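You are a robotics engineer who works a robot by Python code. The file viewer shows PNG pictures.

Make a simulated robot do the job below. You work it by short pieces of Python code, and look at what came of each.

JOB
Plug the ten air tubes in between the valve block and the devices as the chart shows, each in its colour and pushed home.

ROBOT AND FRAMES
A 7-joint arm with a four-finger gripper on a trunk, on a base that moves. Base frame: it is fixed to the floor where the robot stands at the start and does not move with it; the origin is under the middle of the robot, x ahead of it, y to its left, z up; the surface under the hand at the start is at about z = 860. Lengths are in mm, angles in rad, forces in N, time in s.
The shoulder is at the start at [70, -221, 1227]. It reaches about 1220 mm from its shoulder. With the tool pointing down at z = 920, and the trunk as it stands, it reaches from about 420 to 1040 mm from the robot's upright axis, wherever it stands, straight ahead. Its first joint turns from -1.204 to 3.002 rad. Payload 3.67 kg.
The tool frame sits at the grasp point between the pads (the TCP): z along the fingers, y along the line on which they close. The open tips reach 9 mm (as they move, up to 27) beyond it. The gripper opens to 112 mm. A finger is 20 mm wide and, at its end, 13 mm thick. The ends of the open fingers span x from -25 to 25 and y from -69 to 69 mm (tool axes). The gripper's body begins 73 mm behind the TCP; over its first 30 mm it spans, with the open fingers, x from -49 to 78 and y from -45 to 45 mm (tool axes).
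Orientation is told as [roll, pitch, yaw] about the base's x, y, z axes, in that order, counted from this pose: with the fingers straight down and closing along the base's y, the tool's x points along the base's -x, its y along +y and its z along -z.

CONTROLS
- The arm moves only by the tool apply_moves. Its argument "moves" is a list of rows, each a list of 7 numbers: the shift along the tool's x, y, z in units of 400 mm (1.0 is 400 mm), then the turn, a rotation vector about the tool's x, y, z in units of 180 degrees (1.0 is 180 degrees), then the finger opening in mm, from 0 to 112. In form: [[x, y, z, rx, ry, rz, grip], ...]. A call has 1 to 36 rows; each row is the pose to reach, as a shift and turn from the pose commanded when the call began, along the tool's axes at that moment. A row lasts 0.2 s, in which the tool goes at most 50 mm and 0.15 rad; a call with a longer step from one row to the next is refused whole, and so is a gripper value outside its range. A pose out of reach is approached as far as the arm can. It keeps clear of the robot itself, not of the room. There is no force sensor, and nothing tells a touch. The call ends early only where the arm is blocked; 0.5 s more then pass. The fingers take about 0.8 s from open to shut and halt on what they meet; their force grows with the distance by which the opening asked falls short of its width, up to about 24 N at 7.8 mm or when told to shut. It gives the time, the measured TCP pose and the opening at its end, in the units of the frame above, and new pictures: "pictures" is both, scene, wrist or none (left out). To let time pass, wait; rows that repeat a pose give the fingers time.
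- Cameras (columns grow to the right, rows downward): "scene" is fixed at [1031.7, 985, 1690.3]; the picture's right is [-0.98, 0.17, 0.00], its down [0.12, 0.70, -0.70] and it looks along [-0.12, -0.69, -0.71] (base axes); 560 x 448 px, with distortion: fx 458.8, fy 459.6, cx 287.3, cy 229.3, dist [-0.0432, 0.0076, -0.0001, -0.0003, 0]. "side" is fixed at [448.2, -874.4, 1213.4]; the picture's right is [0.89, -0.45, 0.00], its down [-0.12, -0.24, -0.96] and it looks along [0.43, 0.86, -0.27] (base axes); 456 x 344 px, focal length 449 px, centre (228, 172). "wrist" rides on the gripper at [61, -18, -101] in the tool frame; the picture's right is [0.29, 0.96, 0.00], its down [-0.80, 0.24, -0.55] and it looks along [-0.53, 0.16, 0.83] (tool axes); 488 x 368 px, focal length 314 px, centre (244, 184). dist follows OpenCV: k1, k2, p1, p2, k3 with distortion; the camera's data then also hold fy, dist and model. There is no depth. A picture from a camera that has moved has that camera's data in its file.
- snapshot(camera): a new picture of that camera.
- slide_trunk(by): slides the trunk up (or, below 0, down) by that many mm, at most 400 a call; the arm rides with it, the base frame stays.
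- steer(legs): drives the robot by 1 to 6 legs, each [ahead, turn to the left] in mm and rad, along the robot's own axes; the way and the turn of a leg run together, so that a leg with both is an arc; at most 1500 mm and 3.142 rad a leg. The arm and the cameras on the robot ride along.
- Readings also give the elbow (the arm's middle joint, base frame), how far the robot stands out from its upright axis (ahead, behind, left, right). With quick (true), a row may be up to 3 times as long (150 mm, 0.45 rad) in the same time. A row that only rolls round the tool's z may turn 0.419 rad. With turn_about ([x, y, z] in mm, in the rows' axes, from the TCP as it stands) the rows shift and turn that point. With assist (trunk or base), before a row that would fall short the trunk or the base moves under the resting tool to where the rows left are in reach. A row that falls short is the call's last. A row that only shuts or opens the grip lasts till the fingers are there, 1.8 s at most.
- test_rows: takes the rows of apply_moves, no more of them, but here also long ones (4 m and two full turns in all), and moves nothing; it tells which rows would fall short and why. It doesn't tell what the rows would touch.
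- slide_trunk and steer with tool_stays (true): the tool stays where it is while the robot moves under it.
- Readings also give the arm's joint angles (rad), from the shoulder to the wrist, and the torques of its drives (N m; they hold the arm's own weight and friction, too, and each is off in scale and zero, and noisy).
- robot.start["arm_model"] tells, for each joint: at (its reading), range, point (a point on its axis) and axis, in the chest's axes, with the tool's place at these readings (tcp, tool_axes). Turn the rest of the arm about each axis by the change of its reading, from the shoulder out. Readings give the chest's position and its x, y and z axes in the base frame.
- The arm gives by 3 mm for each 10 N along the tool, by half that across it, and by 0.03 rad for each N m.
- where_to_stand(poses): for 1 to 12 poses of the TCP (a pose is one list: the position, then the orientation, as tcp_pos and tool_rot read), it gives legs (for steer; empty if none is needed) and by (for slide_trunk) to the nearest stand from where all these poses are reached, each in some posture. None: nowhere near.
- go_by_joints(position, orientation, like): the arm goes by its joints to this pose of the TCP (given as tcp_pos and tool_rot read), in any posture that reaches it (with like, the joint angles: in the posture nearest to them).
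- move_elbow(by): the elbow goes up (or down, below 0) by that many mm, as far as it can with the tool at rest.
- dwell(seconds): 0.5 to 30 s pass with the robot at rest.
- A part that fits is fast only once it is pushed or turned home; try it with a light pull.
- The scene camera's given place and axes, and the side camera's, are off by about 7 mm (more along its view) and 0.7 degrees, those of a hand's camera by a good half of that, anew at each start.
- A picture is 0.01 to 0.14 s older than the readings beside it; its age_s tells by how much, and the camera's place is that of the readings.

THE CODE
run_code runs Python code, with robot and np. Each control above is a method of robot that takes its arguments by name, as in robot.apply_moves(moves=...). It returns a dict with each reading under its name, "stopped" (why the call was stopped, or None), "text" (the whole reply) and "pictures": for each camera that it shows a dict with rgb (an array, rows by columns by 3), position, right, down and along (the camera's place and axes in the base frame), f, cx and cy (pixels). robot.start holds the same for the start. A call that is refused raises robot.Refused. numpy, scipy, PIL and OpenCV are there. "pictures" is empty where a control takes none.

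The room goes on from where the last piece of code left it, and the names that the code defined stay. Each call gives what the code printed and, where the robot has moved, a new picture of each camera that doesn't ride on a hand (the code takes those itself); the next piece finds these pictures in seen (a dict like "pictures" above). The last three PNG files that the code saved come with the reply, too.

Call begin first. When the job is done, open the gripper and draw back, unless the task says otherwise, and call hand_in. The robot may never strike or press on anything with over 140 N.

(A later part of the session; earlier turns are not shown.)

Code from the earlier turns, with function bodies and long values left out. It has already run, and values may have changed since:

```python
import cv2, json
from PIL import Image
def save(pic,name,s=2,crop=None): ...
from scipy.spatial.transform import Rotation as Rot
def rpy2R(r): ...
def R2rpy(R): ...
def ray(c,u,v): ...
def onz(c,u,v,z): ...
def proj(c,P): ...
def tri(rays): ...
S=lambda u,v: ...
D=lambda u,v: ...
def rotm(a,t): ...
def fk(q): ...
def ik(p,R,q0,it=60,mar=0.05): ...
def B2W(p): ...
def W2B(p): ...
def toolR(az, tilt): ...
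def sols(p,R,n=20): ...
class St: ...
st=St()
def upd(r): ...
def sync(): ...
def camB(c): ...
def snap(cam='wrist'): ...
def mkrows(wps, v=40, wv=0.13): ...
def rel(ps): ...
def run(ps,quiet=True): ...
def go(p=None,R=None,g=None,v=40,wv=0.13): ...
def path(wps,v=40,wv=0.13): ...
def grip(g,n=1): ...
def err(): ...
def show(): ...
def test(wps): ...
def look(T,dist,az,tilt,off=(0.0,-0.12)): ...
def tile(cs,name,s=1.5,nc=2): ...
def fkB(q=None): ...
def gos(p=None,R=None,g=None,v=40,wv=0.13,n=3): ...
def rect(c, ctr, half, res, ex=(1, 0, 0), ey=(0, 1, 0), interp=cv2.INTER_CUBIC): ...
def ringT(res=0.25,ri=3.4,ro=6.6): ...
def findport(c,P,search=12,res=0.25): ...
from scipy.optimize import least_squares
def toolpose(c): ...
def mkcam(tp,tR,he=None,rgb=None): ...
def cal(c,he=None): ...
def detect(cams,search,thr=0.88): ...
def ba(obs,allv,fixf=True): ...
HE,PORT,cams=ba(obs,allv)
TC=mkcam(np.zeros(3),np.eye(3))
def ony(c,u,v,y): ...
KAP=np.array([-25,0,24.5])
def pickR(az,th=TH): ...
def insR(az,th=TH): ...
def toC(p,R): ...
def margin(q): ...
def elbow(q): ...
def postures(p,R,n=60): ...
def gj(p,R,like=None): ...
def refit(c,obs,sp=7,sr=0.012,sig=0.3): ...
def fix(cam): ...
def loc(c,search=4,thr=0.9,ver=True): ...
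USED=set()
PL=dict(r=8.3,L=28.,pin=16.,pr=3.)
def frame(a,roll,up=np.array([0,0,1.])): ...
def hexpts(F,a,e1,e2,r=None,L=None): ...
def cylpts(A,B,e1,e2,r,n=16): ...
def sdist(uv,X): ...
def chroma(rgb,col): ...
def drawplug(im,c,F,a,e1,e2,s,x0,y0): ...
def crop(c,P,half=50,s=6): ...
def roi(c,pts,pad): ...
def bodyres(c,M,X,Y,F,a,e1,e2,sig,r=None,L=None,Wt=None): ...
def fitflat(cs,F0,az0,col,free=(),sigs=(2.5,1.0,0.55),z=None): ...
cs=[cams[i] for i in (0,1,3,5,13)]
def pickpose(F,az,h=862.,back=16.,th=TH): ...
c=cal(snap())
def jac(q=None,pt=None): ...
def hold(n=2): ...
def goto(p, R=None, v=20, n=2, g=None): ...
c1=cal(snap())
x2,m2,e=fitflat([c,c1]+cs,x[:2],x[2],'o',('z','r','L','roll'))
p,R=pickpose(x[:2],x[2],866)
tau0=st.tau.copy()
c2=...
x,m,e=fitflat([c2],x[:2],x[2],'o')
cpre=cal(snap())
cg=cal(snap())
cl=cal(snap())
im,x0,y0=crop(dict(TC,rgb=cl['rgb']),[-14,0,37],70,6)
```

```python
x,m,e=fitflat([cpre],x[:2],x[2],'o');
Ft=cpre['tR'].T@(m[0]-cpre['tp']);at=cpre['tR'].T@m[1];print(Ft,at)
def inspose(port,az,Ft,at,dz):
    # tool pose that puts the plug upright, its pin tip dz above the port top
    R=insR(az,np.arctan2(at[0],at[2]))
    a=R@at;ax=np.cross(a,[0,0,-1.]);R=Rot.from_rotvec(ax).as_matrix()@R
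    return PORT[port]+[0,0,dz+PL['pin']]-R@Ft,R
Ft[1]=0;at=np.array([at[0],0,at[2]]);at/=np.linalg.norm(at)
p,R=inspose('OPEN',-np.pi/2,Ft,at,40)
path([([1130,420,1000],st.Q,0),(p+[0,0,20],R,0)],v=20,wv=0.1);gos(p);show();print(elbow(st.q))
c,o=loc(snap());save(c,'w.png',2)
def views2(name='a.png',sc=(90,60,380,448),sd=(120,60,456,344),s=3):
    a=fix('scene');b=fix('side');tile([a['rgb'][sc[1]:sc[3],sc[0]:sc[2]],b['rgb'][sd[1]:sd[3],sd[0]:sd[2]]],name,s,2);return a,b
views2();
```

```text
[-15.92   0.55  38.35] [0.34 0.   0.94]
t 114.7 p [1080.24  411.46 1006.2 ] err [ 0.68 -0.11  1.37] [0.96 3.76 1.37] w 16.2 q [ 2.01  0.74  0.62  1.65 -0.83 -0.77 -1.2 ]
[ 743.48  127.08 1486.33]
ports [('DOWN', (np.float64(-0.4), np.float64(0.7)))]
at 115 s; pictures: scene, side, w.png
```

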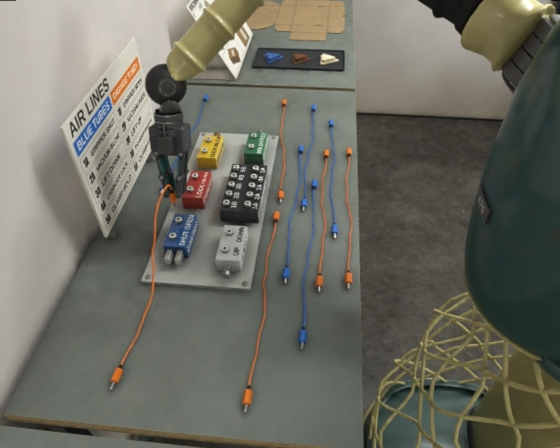

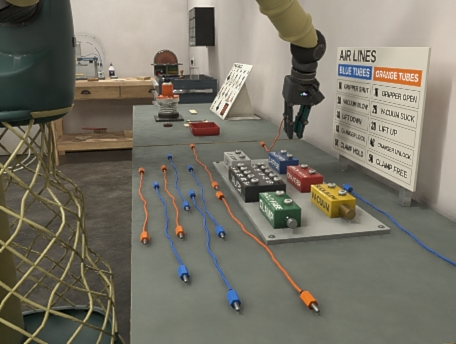

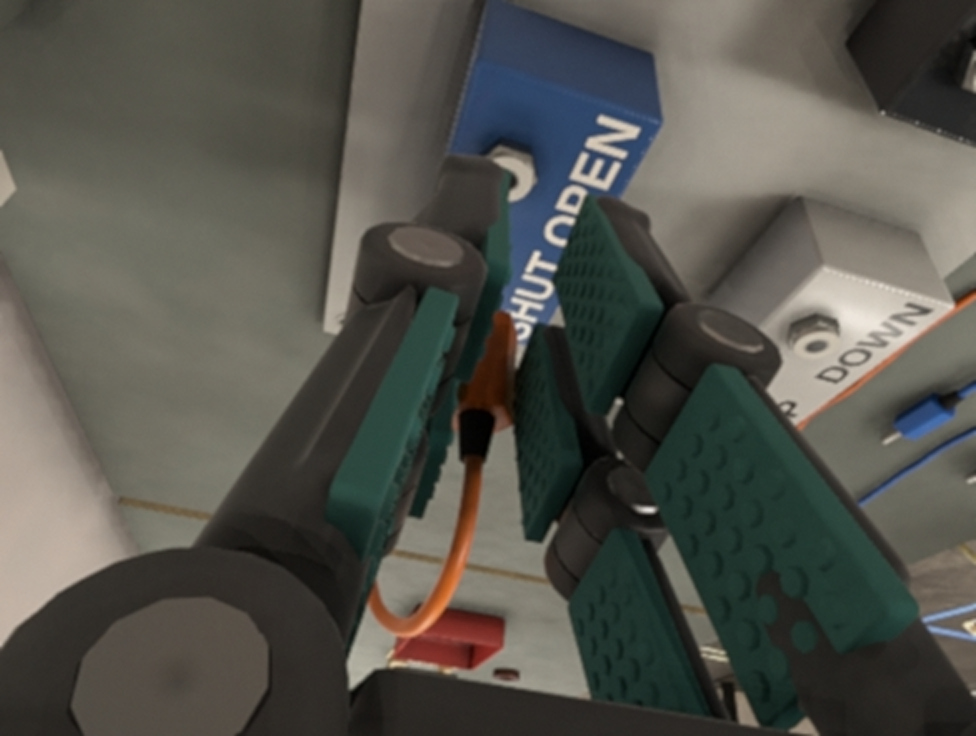

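```python
def polymask(polys,s=2,dil=0):
    m=np.zeros((368*s,488*s),np.uint8)
    for P in polys: cv2.fillPoly(m,[np.array(P,np.int32)],1)
    if dil: m=cv2.dilate(m,np.ones((2*dil+1,2*dil+1),np.uint8))
    return cv2.resize(m.astype(np.float32),(488,368),interpolation=cv2.INTER_AREA)
LF=[(447,153),(485,153),(510,168),(512,280),(504,285),(497,312),(486,350),(470,380),(458,385),(452,440),(450,460),(425,515),(410,518),(360,640),(350,690),(350,736),(0,736),(0,640),(60,590),(195,545),(345,310),(355,250),(380,225),(415,222),(440,190)]
RF=[(588,195),(615,195),(648,210),(655,230),(688,303),(730,303),(775,340),(780,370),(770,385),(905,575),(918,610),(976,700),(976,736),(590,700),(568,600),(545,570),(547,530),(528,540),(515,395),(535,325),(565,322),(555,280)]
BT=[(350,690),(375,668),(800,730),(800,736),(350,736)]
HM=polymask([LF,RF,BT],dil=3)
HML=polymask([LF],dil=3)
def findportm(c,P,search=3,res=0.25,hm=None,minfrac=0.3):
    ok=1-(HM if hm is None else hm)
    H,W=ok.shape
    f=c['rgb'].astype(np.float32);s=f.sum(2)+30
    T,M=ringT(res);n=T.shape[0]//2
    sat=((f[...,0]-f[...,2])/s>0.17)|((f[...,2]-f[...,0])/s>0.10)
    ok=ok*(1-sat);ok[:2]=0;ok[-2:]=0;ok[:,:2]=0;ok[:,-2:]=0
    uv=proj(c,P)[0]
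    if not(0<uv[0]<W and 0<uv[1]<H) or (P-c['position'])@c['along']<0: return None
    g=rect(c,P,search+n*res,res).astype(np.float32).min(2)
    V=(rect(dict(c,rgb=ok.astype(np.float32)),P,search+n*res,res,interp=cv2.INTER_LINEAR)>0.98).astype(np.float32)
    cc=lambda a,b:cv2.matchTemplate(a.astype(np.float32),b.astype(np.float32),cv2.TM_CCORR).astype(float)
    g=g-g.mean()
    N=cc(V,M)+1e-6;sT=cc(V,T*M);sTT=cc(V,T*T*M);sg=cc(V*g,M);sgg=cc(V*g*g,M);sgT=cc(V*g,T*M)
    vT=np.maximum(sTT-sT*sT/N,1e-6)
    sc=(sgT-sg*sT/N)/np.sqrt((np.maximum(sgg-sg*sg/N,0)+16*N)*vT)
    full=(T*T*M).sum()-(T*M).sum()**2/M.sum()
    sc[(N/M.sum()<minfrac)|(vT/full<minfrac*0.6)]=-1
    j,i=np.unravel_index(sc.argmax(),sc.shape)
    if min(i,j)==0 or i==sc.shape[1]-1 or j==sc.shape[0]-1 or sc[j-1:j+2,i-1:i+2].min()<0: return None
    di=0.5*(sc[j,i-1]-sc[j,i+1])/(sc[j,i-1]-2*sc[j,i]+sc[j,i+1]);dj=0.5*(sc[j-1,i]-sc[j+1,i])/(sc[j-1,i]-2*sc[j,i]+sc[j+1,i])
    Q=P+np.array([(i+di)*res-search,(j+dj)*res-search,0])
    return Q,proj(c,Q)[0],float(sc[j,i]),float(N[j,i]/M.sum())
def loc(c,ver=True,thr=0.9):
    tp,tR=toolpose(c);c0=mkcam(tp,tR,None,c['rgb'])
    o=[(k,findportm(c0,P,3.5)) for k,P in PORT.items() if k not in USED];o=[(k,f) for k,f in o if f and f[2]>thr]
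    mk=lambda x:mkcam(tp+x[:3],Rot.from_rotvec(x[3:]/1000).as_matrix()@tR,None,c['rgb'])
    x=np.zeros(6);rs=0
    if o:
        P=np.array([PORT[k] for k,f in o]);uv=np.array([f[1] for k,f in o]);sg=np.array([0.15 if f[3]>0.9 else 0.5 for k,f in o])[:,None]
        x=least_squares(lambda x:np.r_[((proj(mk(x),P)-uv)/sg).ravel(),x[:3]/0.6,x[3:]/1.0],x,loss='soft_l1').x
        rs=np.abs(proj(mk(x),P)-uv).max()
    if ver: print('  loc',' '.join(f'{k}({f[0][0]-PORT[k][0]:.1f},{f[0][1]-PORT[k][1]:.1f}|{f[3]:.1f})' for k,f in o),'corr',x[:3],'res %.2f'%rs)
    return mk(x),o
def fithand(rgb,col,F0,a0,pri=(1.0,0.4,1.0,0.05,0.02,0.1),roll0=0,sigs=(1.0,0.55)):
    t=dict(TC,rgb=rgb);M=chroma(rgb,col);Wt=1-HML
    x0=np.array([F0[0],F0[1],F0[2],np.arctan2(a0[0],a0[2]),a0[1],roll0]);x=x0.copy()
    mod=lambda x:(x[:3],*frame(np.array([np.sin(x[3]),x[4],np.cos(x[3])]),x[5],np.array([1.,0,0])))
    for sig in sigs:
        r_=roi(t,hexpts(*mod(x)),3+3*sig);Mb=cv2.GaussianBlur(M,(0,0),1.3*sig) if sig>0.9 else M
        s=least_squares(lambda x:np.r_[bodyres(t,Mb,*r_,*mod(x),sig,Wt=Wt),0.6*(x-x0)/np.array(pri)],x,x_scale=pri,loss='soft_l1',f_scale=0.4,max_nfev=30);x=s.x
    return x,mod(x)
c,o=loc(snap())
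ims=[]
for cc_ in (cg,cl,c):
    xh,mh=fithand(cc_['rgb'],'o',Ft,at);print(xh[:3],np.degrees(xh[3:]))
    t=dict(TC,rgb=cc_['rgb']);im,x0,y0=crop(t,Ft-10*at,45,6);i2=im.copy();drawplug(im,t,*mh,6,x0,y0);ims.append(im)
ims.append(i2)
t=dict(TC,rgb=(np.dstack([chroma(c['rgb'],'o'),HML,HML*0])*255).astype(np.uint8));ims.append(crop(t,Ft-10*at,45,6)[0])
a=fix('scene');Fw=c['tp']+c['tR']@mh[0];im,x0,y0=crop(a,Fw,18,15);drawplug(im,a,Fw,*[c['tR']@v for v in mh[1:]],15,x0,y0);ims.append(im)
tile(ims,'a.png',1,3)
```

```text
loc DOWN(-0.4,0.7|1.0) corr [ 0.02 -0.34 -0.33] res 0.02
[-15.78   0.03  36.27] [14.79  0.19 -6.28]
[-20.16   1.63  47.2 ] [23.24 -0.81  3.96]
[-16.92  -1.57  42.52] [23.83 -5.08 -9.58]
at 115 s; pictures: a.png
```

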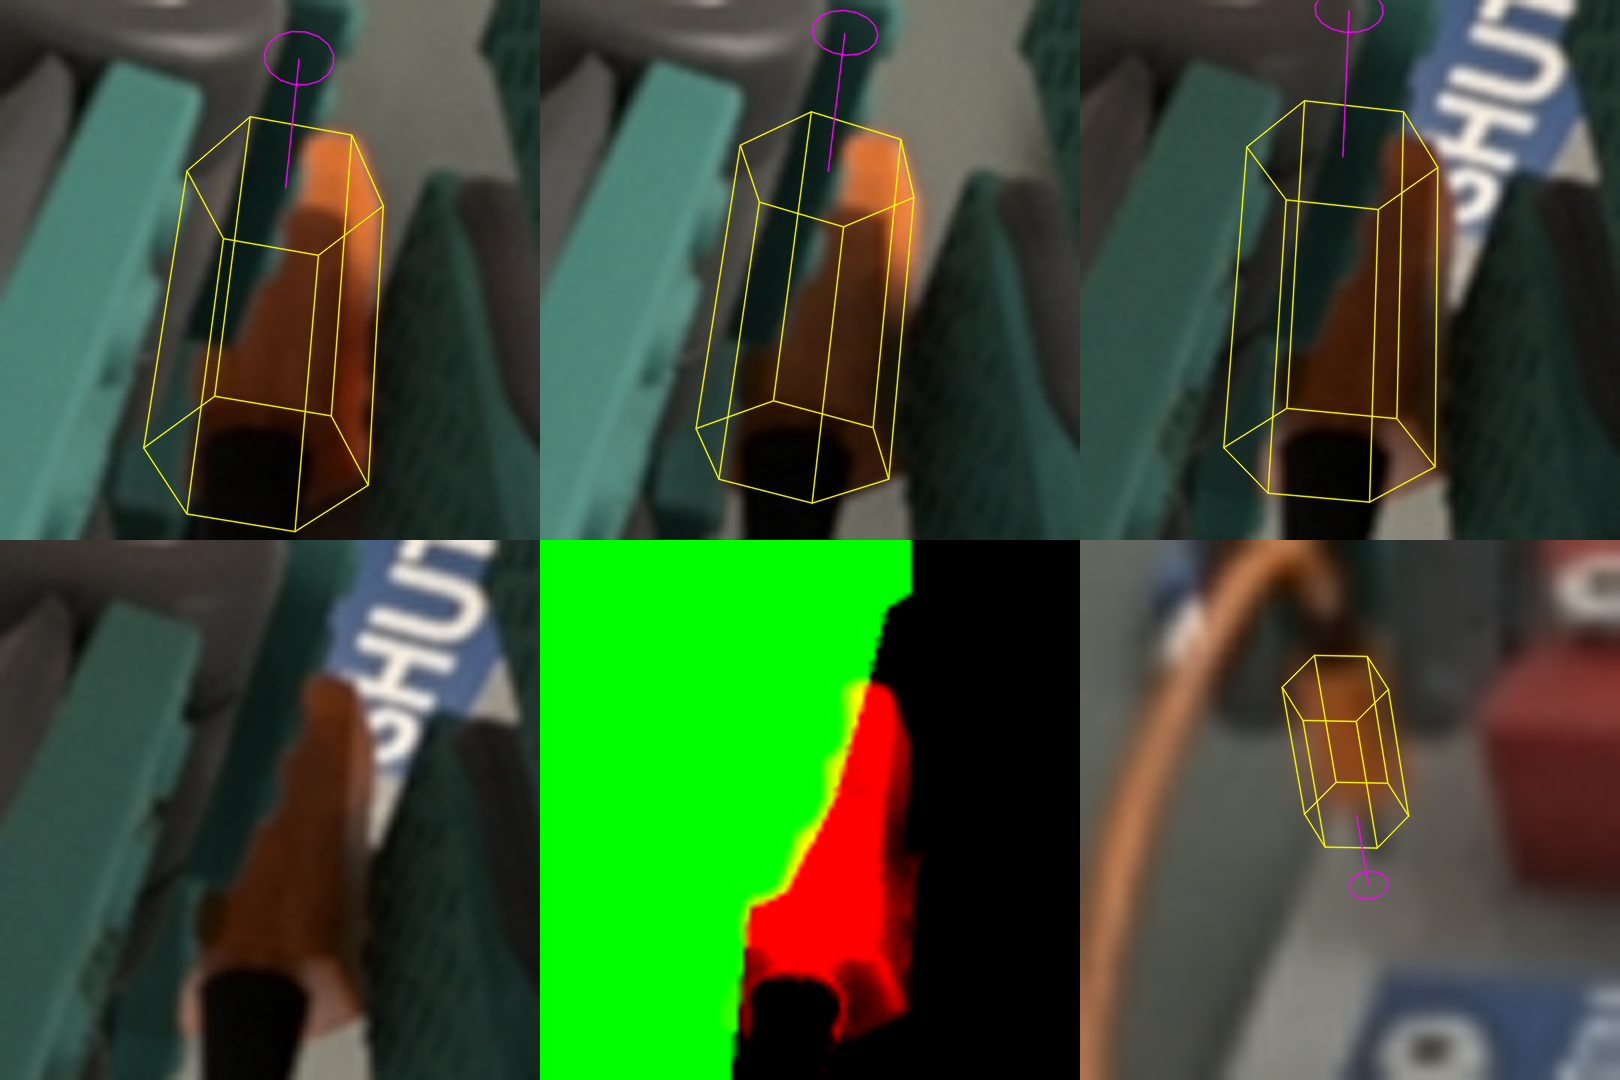

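```python
def tipw(c): return c['tp']+c['tR']@(Ft+PL['pin']*at)
def force(tau0):
    J=jac(pt=Ft+PL['pin']*at).T;w=1/np.array([0.9,1.2,0.5,0.4,0.08,0.08,0.05])
    return -np.linalg.lstsq(np.r_[J*w[:,None],np.eye(3)/15],np.r_[(st.tau-tau0)*w,0,0,0],rcond=None)[0]
def ov(c,port=None,name='a.png',s=6):
    Fw=c['tp']+c['tR']@Ft;fr=frame(at,0,np.array([1.,0,0]))
    im,x0,y0=crop(c,Fw,70,s);drawplug(im,c,Fw,*[c['tR']@v for v in fr],s,x0,y0)
    if port:
        t=np.linspace(0,2*np.pi,40)
        for r_ in(3.4,7.6):
            uv=(proj(c,PORT[port]+r_*np.stack([np.cos(t),np.sin(t),0*t],1))-[x0,y0])*s
            cv2.polylines(im,[np.round(uv*16-8).astype(np.int32)],True,(0,255,255),1,cv2.LINE_AA,4)
    if name: Image.fromarray(im).save(name)
    return im
for dz in(12,5,5):
    gos(st.P+PORT['OPEN']+[0,0,dz]-tipw(c),v=8)
    c,o=loc(snap());print(tipw(c)-PORT['OPEN'],c['tR']@at)
ov(c,'OPEN');
a=fix('scene');b=fix('side');ims=[]
for t in(a,b):
    Fw=c['tp']+c['tR']@Ft;im,x0,y0=crop(t,Fw,22,14);drawplug(im,t,Fw,*[c['tR']@v for v in frame(at,0,np.array([1.,0,0]))],14,x0,y0);ims.append(im)
tile(ims,'b.png',1,2)
```

```text
loc DOWN(1.4,-1.6|1.0) corr [-0.13  0.4   1.02] res 0.03
[ 0.29  0.76 12.89] [-0.  0. -1.]
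  loc DOWN(-0.3,-0.4|1.0) corr [0.31 0.35 0.01] res 0.01
[0.15 0.08 4.61] [-0.01  0.   -1.  ]
  loc DOWN(-0.1,-0.8|1.0) corr [0.31 0.56 0.15] res 0.02
[-1.32  0.27  4.51] [-0.  0. -1.]
at 118 s; pictures: scene, side, a.png, b.png
```

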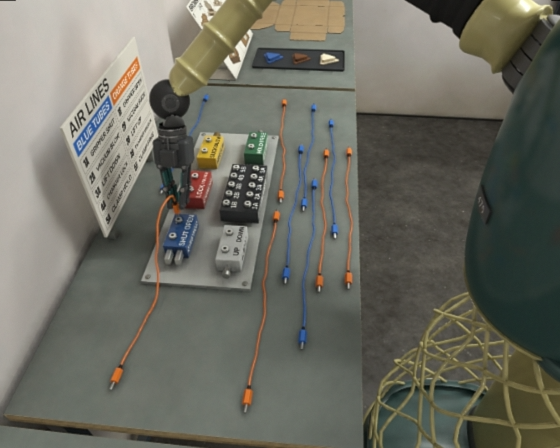

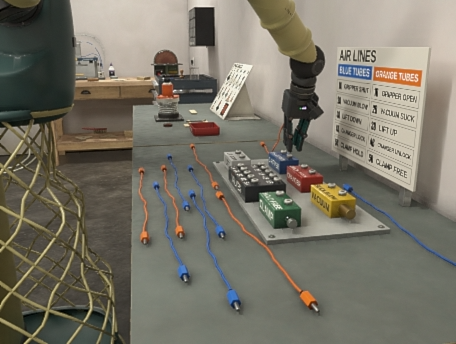

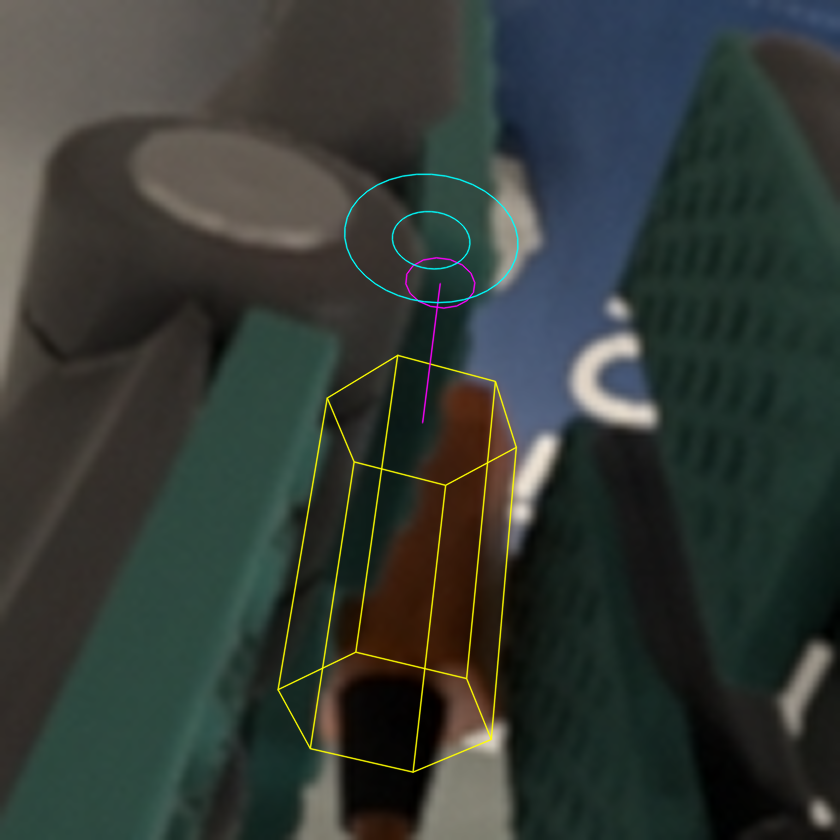

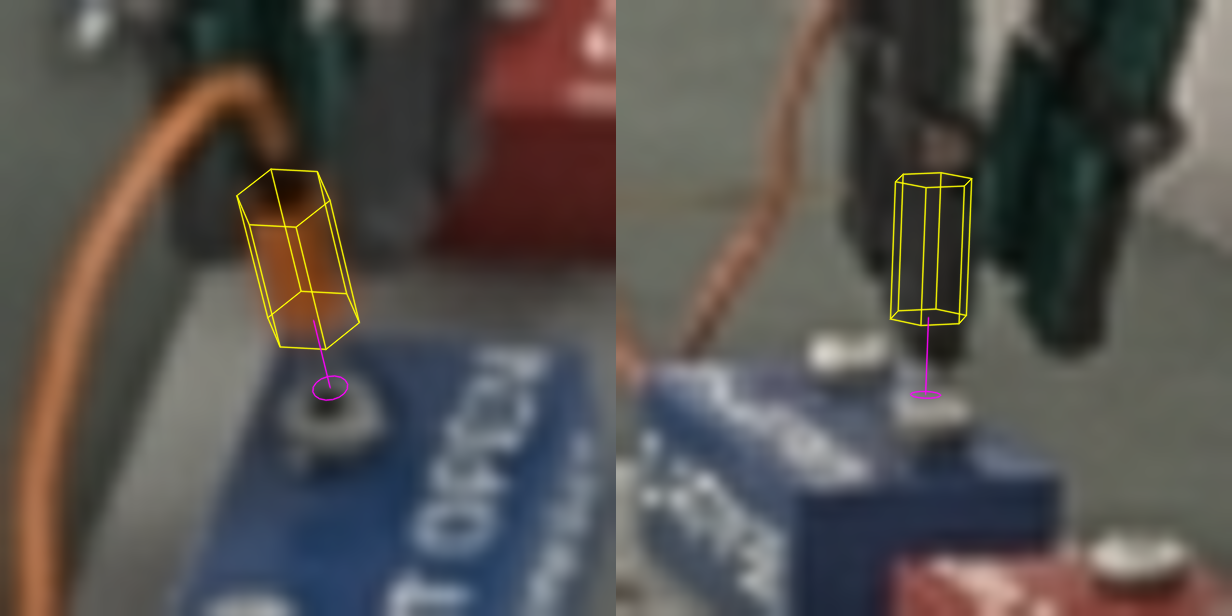

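```python
tau0=st.tau.copy()
for k in range(8):
    e=tipw(c)-PORT['OPEN']
    gos(st.P+np.r_[-0.7*e[:2]*(e[2]>0),-2.0],n=2)
    c,o=loc(snap(),False);f=force(tau0);print(tipw(c)-PORT['OPEN'],'cmd',st.P+st.Q@(Ft+16*at)-PORT['OPEN'],'f',f,'w',st.w,(st.tau-tau0))
    if f[2]>7: break
ov(c,'OPEN');
```

```text
[-0.45 -1.08  3.34] cmd [ 0.37 -1.32  1.88] f [ 0.11 -0.18  0.23] w 16.2 [ 0.29  0.16 -0.06  0.43 -0.01 -0.01  0.  ]
[-0.17 -0.42  1.19] cmd [ 0.69 -0.57 -0.12] f [-0.02 -0.06  0.23] w 16.2 [ 0.43  0.79 -0.01  0.44 -0.05  0.02 -0.01]
[-0.14  0.28 -1.55] cmd [ 0.8  -0.27 -2.12] f [ 0.14  0.01 -0.01] w 16.2 [ 0.49  1.16 -0.06  0.43 -0.02 -0.02  0.03]
[-0.7   0.7  -2.94] cmd [ 0.8  -0.27 -4.12] f [ 0.28  0.38 -0.47] w 16.2 [ 0.2   1.4  -0.01  0.08 -0.02 -0.08 -0.03]
[-0.55  1.26 -5.1 ] cmd [ 0.8  -0.27 -6.12] f [0.57 0.71 1.35] w 16.2 [-0.37  2.01 -1.25  0.68 -0.2  -0.23  0.01]
[-0.71  1.19 -5.88] cmd [ 0.8  -0.27 -8.12] f [-0.07  1.55  2.31] w 16.2 [-0.88  3.02 -2.14 -0.05 -0.39 -0.17  0.06]
[-0.33  1.03 -7.11] cmd [  0.8   -0.27 -10.12] f [-0.12  0.01  4.72] w 16.2 [-2.15  1.82 -2.56  0.92 -0.32 -0.1   0.04]
[-0.33  1.22 -9.59] cmd [  0.8   -0.27 -12.12] f [-0.61  1.47  3.52] w 16.2 [-1.    1.87 -2.62 -0.1  -0.5  -0.06  0.07]
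at 124 s; pictures: scene, side, a.png
```

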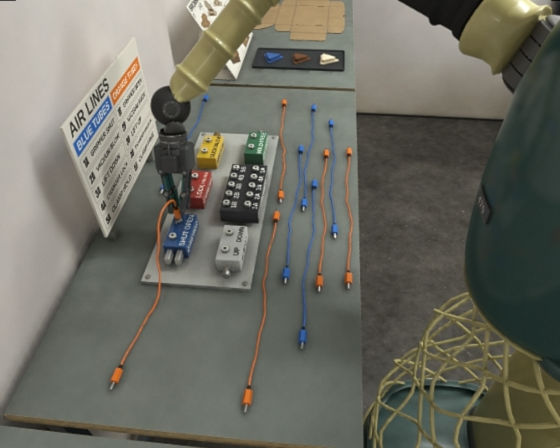

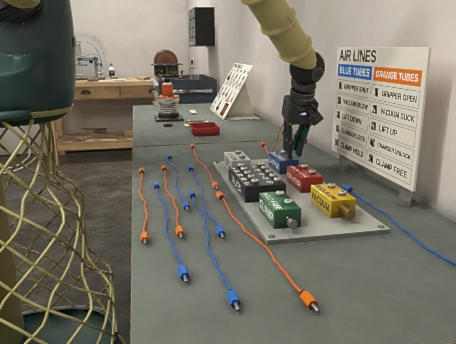

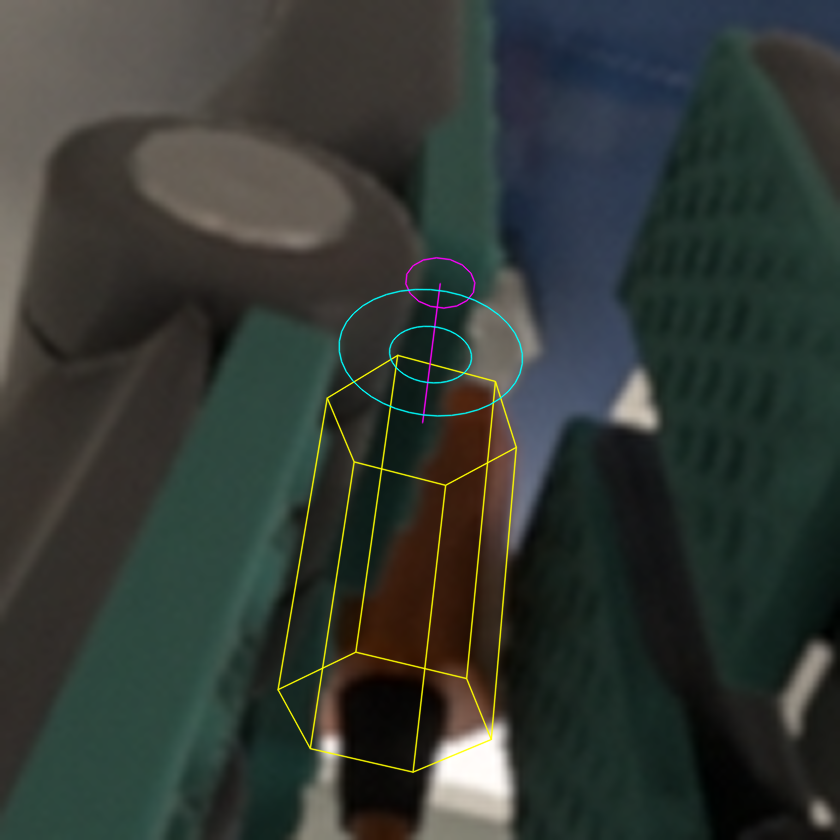

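```python
for k in range(9):
    gos(st.P+np.r_[0,0,-1.5],n=2)
    c,o=loc(snap(),False);f=force(tau0);print(tipw(c)-PORT['OPEN'],'cmd',st.P+st.Q@(Ft+16*at)-PORT['OPEN'],'f',f,'w',st.w,(st.tau-tau0))
    if f[2]>16: break
ov(c,'OPEN');
```

```text
[ -0.41   1.09 -10.82] cmd [  0.8   -0.27 -13.62] f [-0.39  0.29  3.34] w 16.2 [-1.8   1.35 -1.88  0.13 -0.26 -0.02  0.  ]
[ -0.05   0.77 -11.31] cmd [  0.8   -0.27 -15.12] f [-1.72  1.63  5.88] w 16.2 [-2.52  2.89 -3.42 -0.63 -0.72  0.14  0.09]
[  0.     0.59 -11.47] cmd [  0.8   -0.27 -16.62] f [-0.63  2.36  6.2 ] w 16.2 [-2.86  3.36 -4.25 -0.11 -0.83 -0.22  0.04]
[ -0.27   1.32 -12.24] cmd [  0.8   -0.27 -18.12] f [-1.1   1.75  8.03] w 16.2 [-3.93  4.09 -4.91  0.01 -0.85 -0.09  0.  ]
[ -0.41   1.47 -12.87] cmd [  0.8   -0.27 -19.62] f [-1.3   1.53  9.91] w 16.2 [-5.06  3.4  -5.75  0.11 -0.94 -0.09  0.03]
[  0.03   1.14 -13.38] cmd [  0.8   -0.27 -21.12] f [-1.46  1.4  12.27] w 16.2 [-6.38  3.66 -6.83  0.43 -1.09 -0.11  0.02]
[  0.16   1.24 -16.36] cmd [  0.8   -0.27 -22.62] f [0.48 2.09 9.74] w 16.2 [-5.7   2.99 -6.58  0.72 -0.9  -0.6   0.01]
[  0.48   1.08 -17.36] cmd [  0.8   -0.27 -24.12] f [1.15 2.33 9.81] w 16.2 [-5.98  3.48 -7.    1.04 -0.9  -0.8  -0.01]
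[  0.09   0.2  -18.54] cmd [  0.8   -0.27 -25.62] f [ 1.05  2.01 12.53] w 16.2 [-7.42  3.79 -8.21  1.56 -1.05 -0.82 -0.02]
at 130 s; pictures: scene, side, a.png
```

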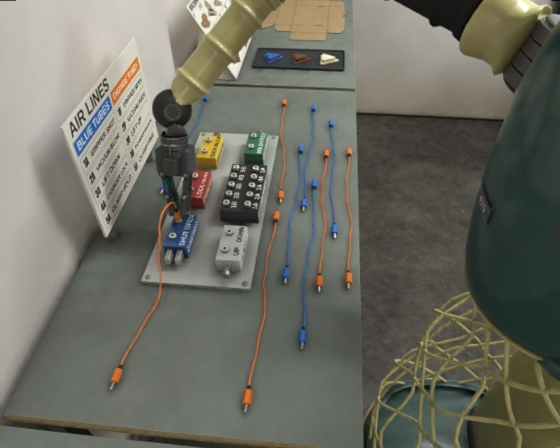

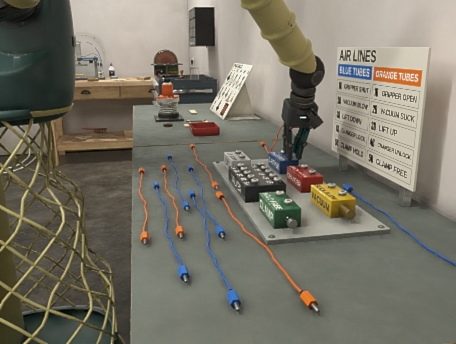

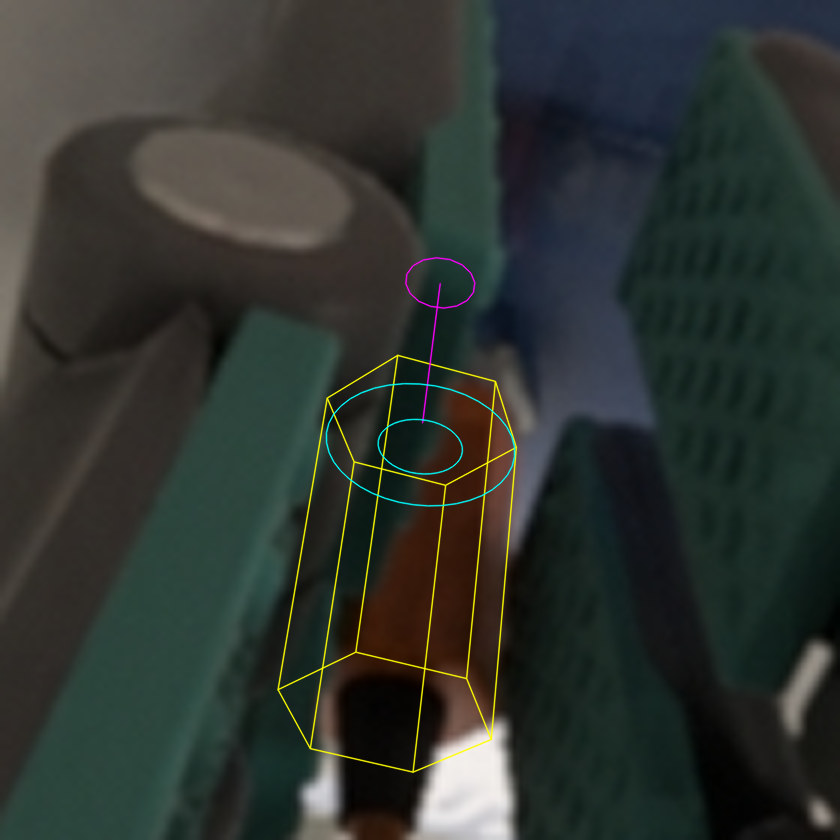

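```python
for k in range(9):
    gos(st.P+np.r_[0,0,3 if k<2 else 1.5],n=2)
    c,o=loc(snap(),False);f=force(tau0);print(tipw(c)-PORT['OPEN'],'cmd',st.P+st.Q@(Ft+16*at)-PORT['OPEN'],'f',f,'w',st.w)
    if f[2]<-5.5: break
ov(c,'OPEN');
```

```text
[ -0.39  -0.17 -18.61] cmd [  0.8   -0.27 -22.62] f [1.65 0.77 6.96] w 16.2
[  0.1    1.43 -17.79] cmd [  0.8   -0.27 -19.62] f [-0.26 -0.34  2.31] w 16.2
[ -0.26   1.56 -17.86] cmd [  0.8   -0.27 -18.12] f [-0.61 -0.44 -4.  ] w 16.2
[  0.03   1.04 -17.58] cmd [  0.8   -0.27 -16.62] f [-1.8   1.27 -7.46] w 16.2
at 133 s; pictures: scene, side, a.png
```

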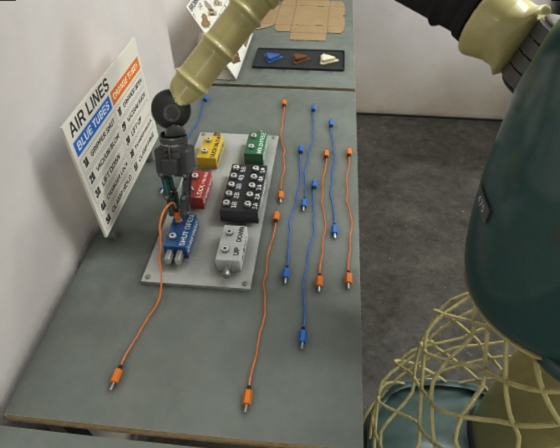

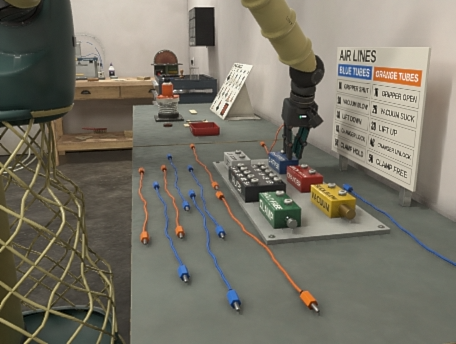

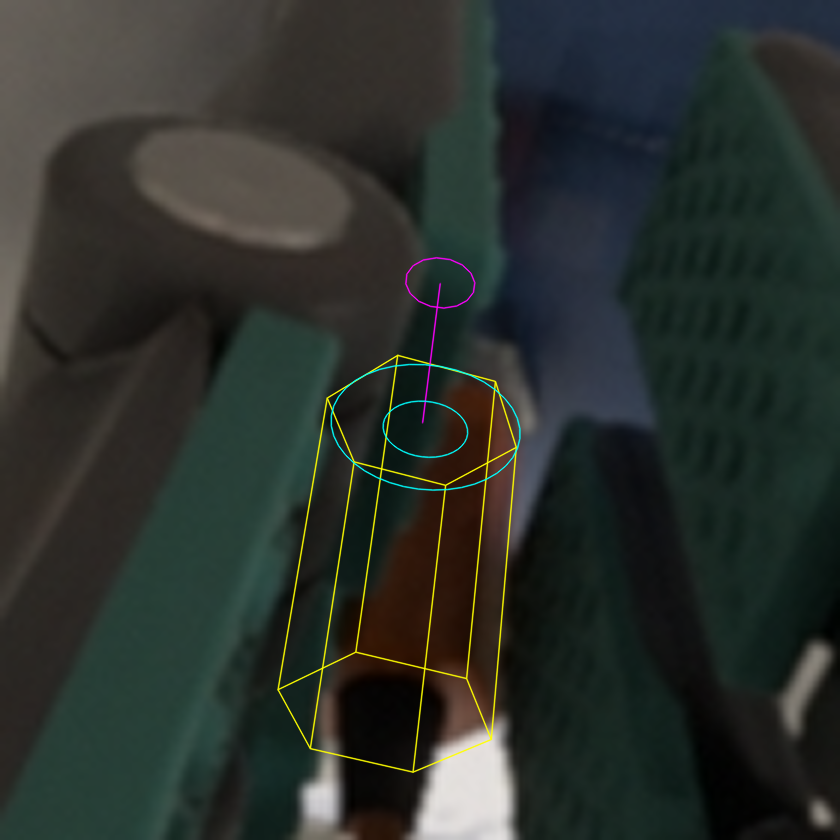

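```python
gos(st.P+[0,0,-2.5],n=1);grip(26);c1=snap()
gos(st.P-st.Q[:,2]*30+[0,0,10],v=10);c2=snap();USED.add('OPEN')
gos(st.P+[0,0,50],v=20);c3=snap()
tile([c1,c2,c3],'w.png',1.5,2);views2();
```

```text
at 137 s; pictures: scene, side, w.png
```

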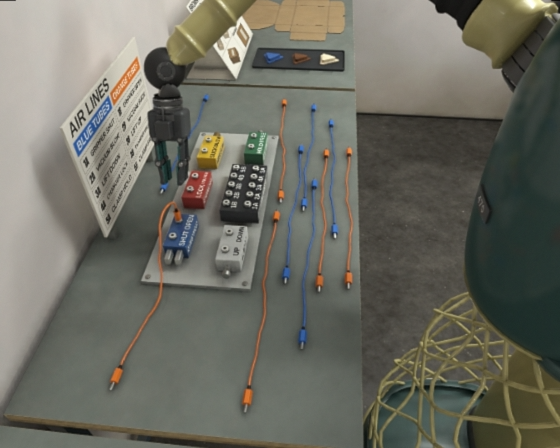

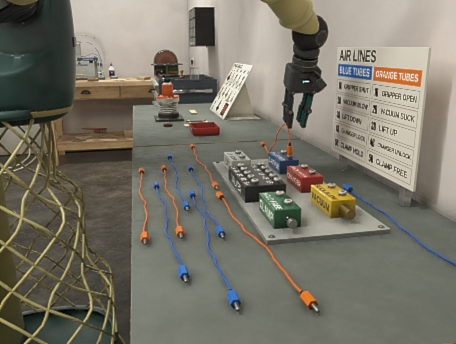

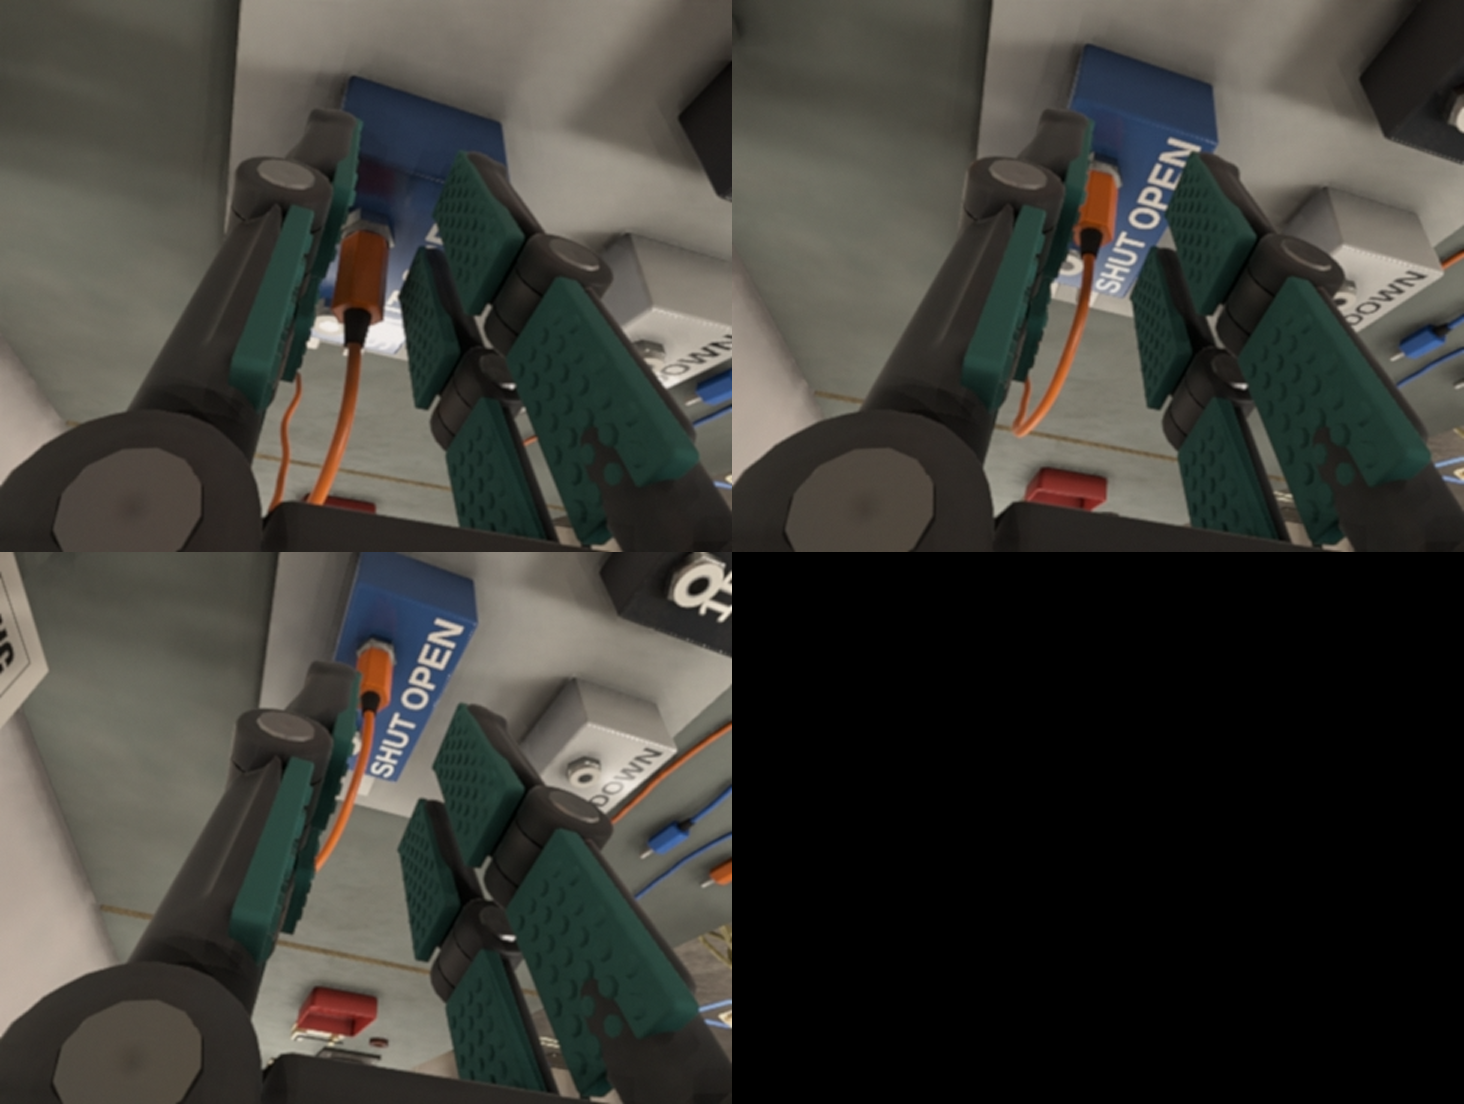

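```python
def ovp(c,port,s=8,half=40,dz=0,roll=0):
    F=PORT[port]+[0,0,dz];im,x0,y0=crop(c,F+[0,0,14],half,s);drawplug(im,c,F,*frame(np.array([0,0,-1.]),roll,np.array([0,1.,0])),s,x0,y0);return im
ims=[ovp(loc(c_)[0],'OPEN') for c_ in(c1,c2,c3)]
tile(ims,'a.png',1,3)
def blobs(c,col,z=867.5,amin=25):
    M=(chroma(c['rgb'],col)>0.6).astype(np.uint8)
    M=cv2.morphologyEx(M,cv2.MORPH_OPEN,cv2.getStructuringElement(cv2.MORPH_ELLIPSE,(4,4)))
    n,lab,stt,cen=cv2.connectedComponentsWithStats(M)
    return [(onz(c,cen[i][0],cen[i][1],z).round(0)[:2],stt[i,4]) for i in range(1,n) if stt[i,4]>=amin]
def topview(c=None,name='b.png',ctr=(950,330,867),half=(330,620),res=0.8):
    c=c or fix('scene')
    im=rect(c,ctr,(half[1],half[0]),res,ex=(0,-1,0),ey=(-1,0,0)).copy()
    for V in range(-300,1000,100):
        x=int((ctr[1]+half[1]-V)/res);cv2.line(im,(x,0),(x,8),(255,255,0),1);cv2.putText(im,str(V),(x-12,22),0,0.4,(255,255,0))
    for U in range(600,1300,100):
        y=int((ctr[0]+half[0]-U)/res);cv2.line(im,(0,y),(8,y),(255,255,0),1);cv2.putText(im,str(U),(10,y+4),0,0.4,(255,255,0))
    if name: Image.fromarray(im).save(name)
    return im
a=fix('scene');print(blobs(a,'o'));print(blobs(a,'b'));topview(a);
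```

```text
loc  corr [0. 0. 0.] res 0.00
  loc  corr [0. 0. 0.] res 0.00
  loc DOWN(-0.1,0.1|1.0) 1B(-0.2,-0.1|1.0) corr [ 0.    0.16 -0.24] res 0.08
[(array([1081.,  112.]), np.int32(373)), (array([730.,  76.]), np.int32(25)), (array([1090.,  234.]), np.int32(121)), (array([1081.,  317.]), np.int32(253)), (array([848., 273.]), np.int32(32)), (array([1107.,  375.]), np.int32(42)), (array([850., 359.]), np.int32(41)), (array([666., 544.]), np.int32(54)), (array([731., 558.]), np.int32(57)), (array([1110.,  824.]), np.int32(109)), (array([852., 842.]), np.int32(119))]
[(array([ 963., -559.]), np.int32(127)), (array([1489.,   -8.]), np.int32(26)), (array([1510.,   25.]), np.int32(26)), (array([758., 220.]), np.int32(35)), (array([1174.,  264.]), np.int32(28)), (array([782., 299.]), np.int32(43)), (array([1092.,  455.]), np.int32(275)), (array([699., 391.]), np.int32(47)), (array([808., 543.]), np.int32(74)), (array([759., 704.]), np.int32(102))]
at 137 s; pictures: a.png, b.png
```

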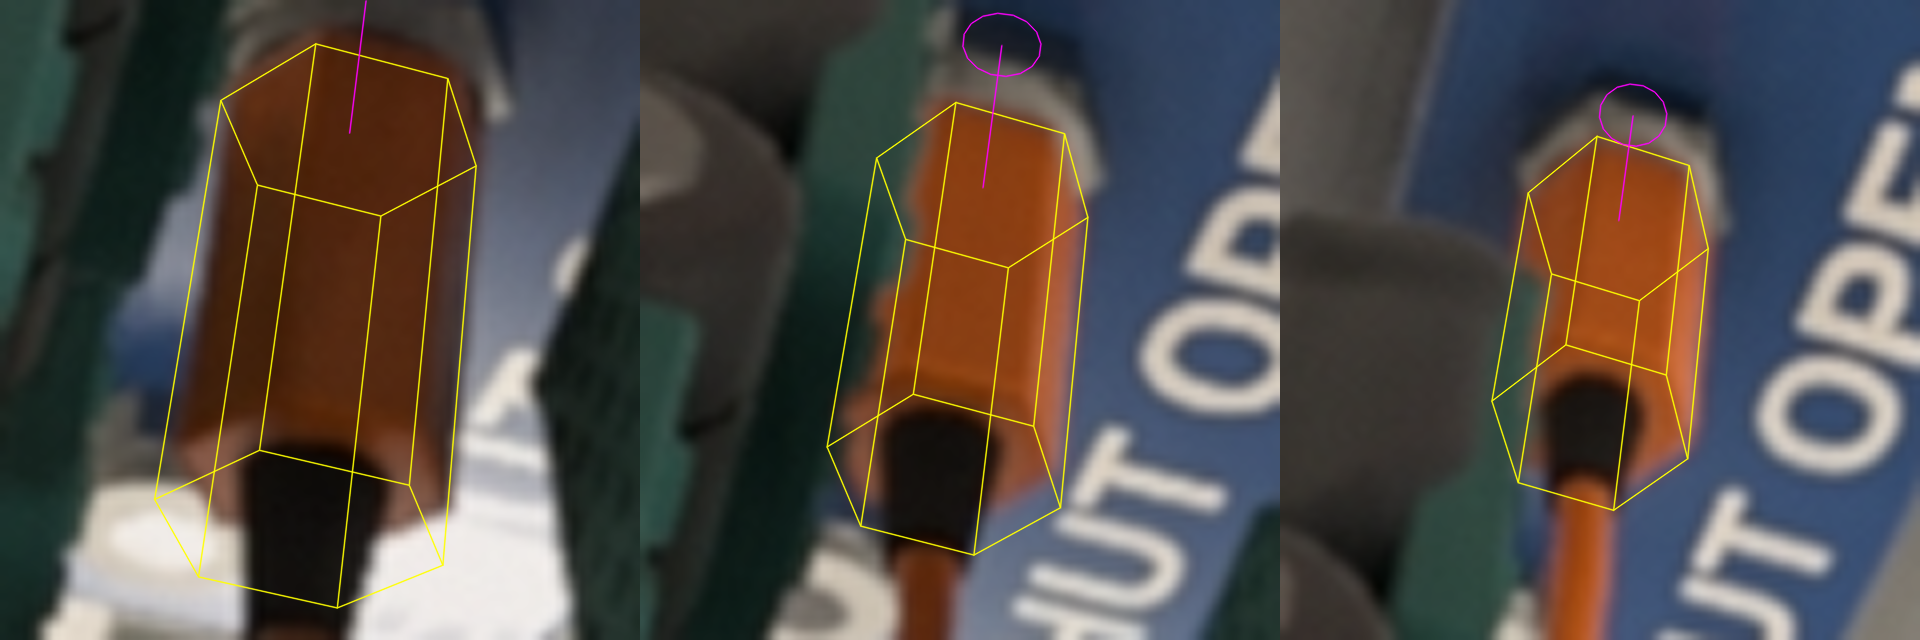

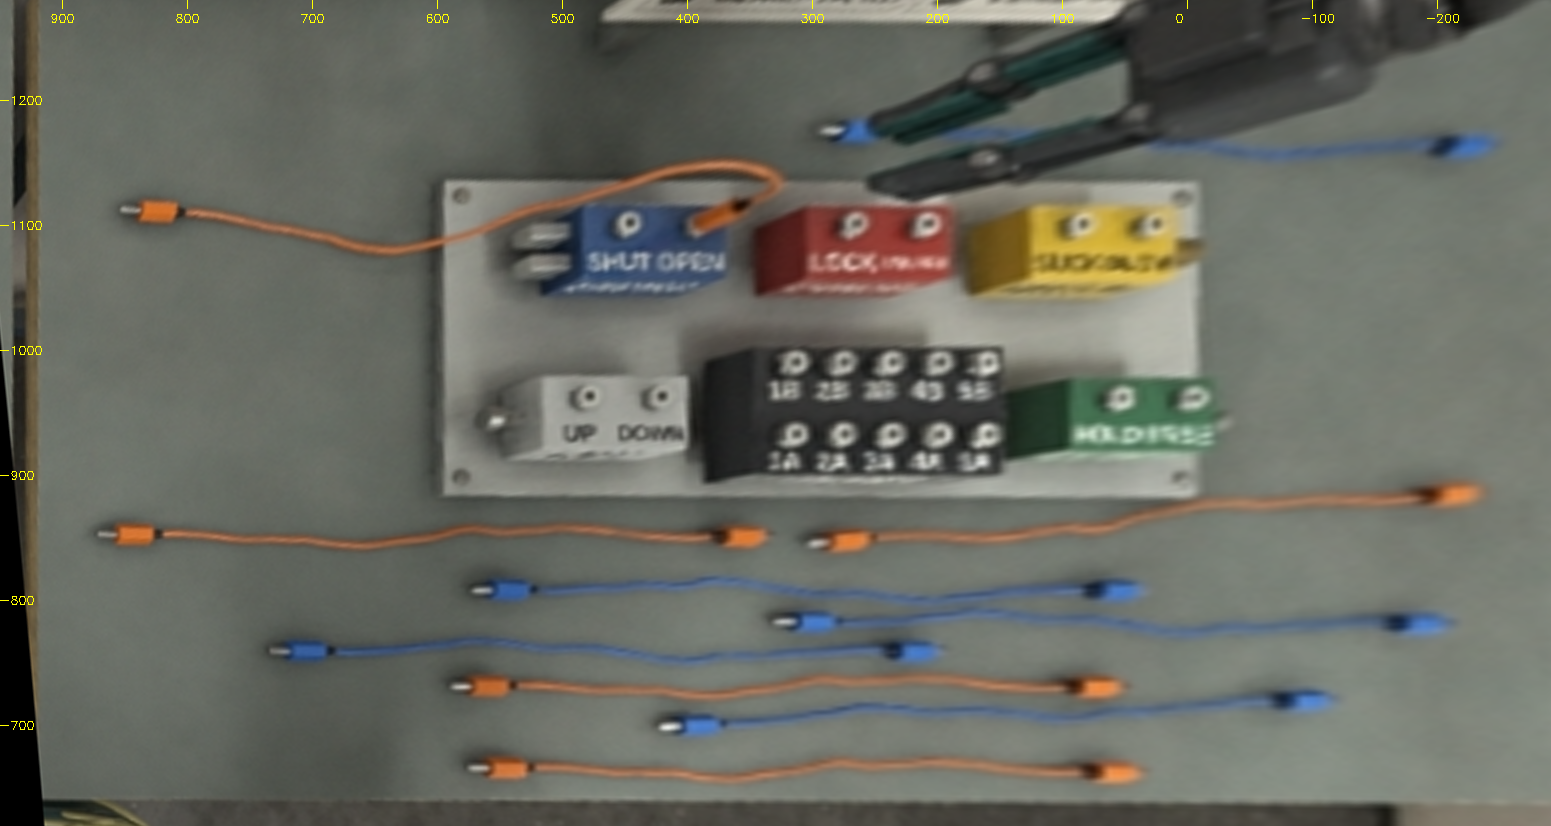

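```python
PL.update(L=26.,pin=17.,r=8.0);ZT=867.5
def bestq(p,R,near=None,n=80,wn=0.05,pref=None):
    S_=sols(*toC(p,R),n)
    def sc(q):
        e=elbow(q);s=min(margin(q).min(),0.4)+e[2]/1000
        if near is not None: s-=wn*np.abs(q-near).sum()
        if pref is not None: s+=pref(q)
        return s
    return max(S_,key=sc) if S_ else None
def look_plug(F,az,col,sigs=(2.5,1.0,0.55)):
    c=cal(snap());x,m,e=fitflat([c],F,az,col,sigs=sigs);return c,x,m,e
def plugov(c,m,half=60,s=5):
    im,x0,y0=crop(c,m[0]-10*m[1],half,s);drawplug(im,c,*m,s,x0,y0);return im
F=np.array([1110,836.]);az=np.pi/2-0.03
p,R=pickpose(F,az,925)
go([1000,450,1130],toolR(np.pi,0),30)
print(robot.test_rows(moves=rel(mkrows([([1050,720,1100],toolR(np.pi/2,0.5),30),(p,R,30)])))['text'])
path([([1050,720,1100],toolR(np.pi/2,0.5),30)]);show();print(elbow(st.q))
gos(p+[0,0,30],R);show();print(elbow(st.q))
c,x,m,e=look_plug(F,az,'o',(5,2.5,1,0.55));print(x,e)
tile([c['rgb'],cv2.resize(plugov(c,m),(368,368))],'w.png',2,2)
```

```text
every row is in reach
t 143.9 p [1048.14  721.98 1102.3 ] err [-1.86  1.98  2.3 ] [ 3.01  3.5  -2.48] w 29.6 q [ 2.29  0.06  0.35  1.75  0.39 -0.52  1.43]
[ 782.59  444.03 1661.7 ]
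t 146.2 p [1110.25  809.14  987.8 ] err [1.17 3.6  0.93] [-4.73  0.15 -3.4 ] w 29.6 q [ 1.62  0.4   0.92  1.45  0.52 -0.54  0.93]
[ 862.21  289.8  1343.85]
[1112.24  836.6     1.52  867.5     0.      8.     26.      0.  ] 0.061964368473710195
at 146 s; pictures: scene, side, w.png
```

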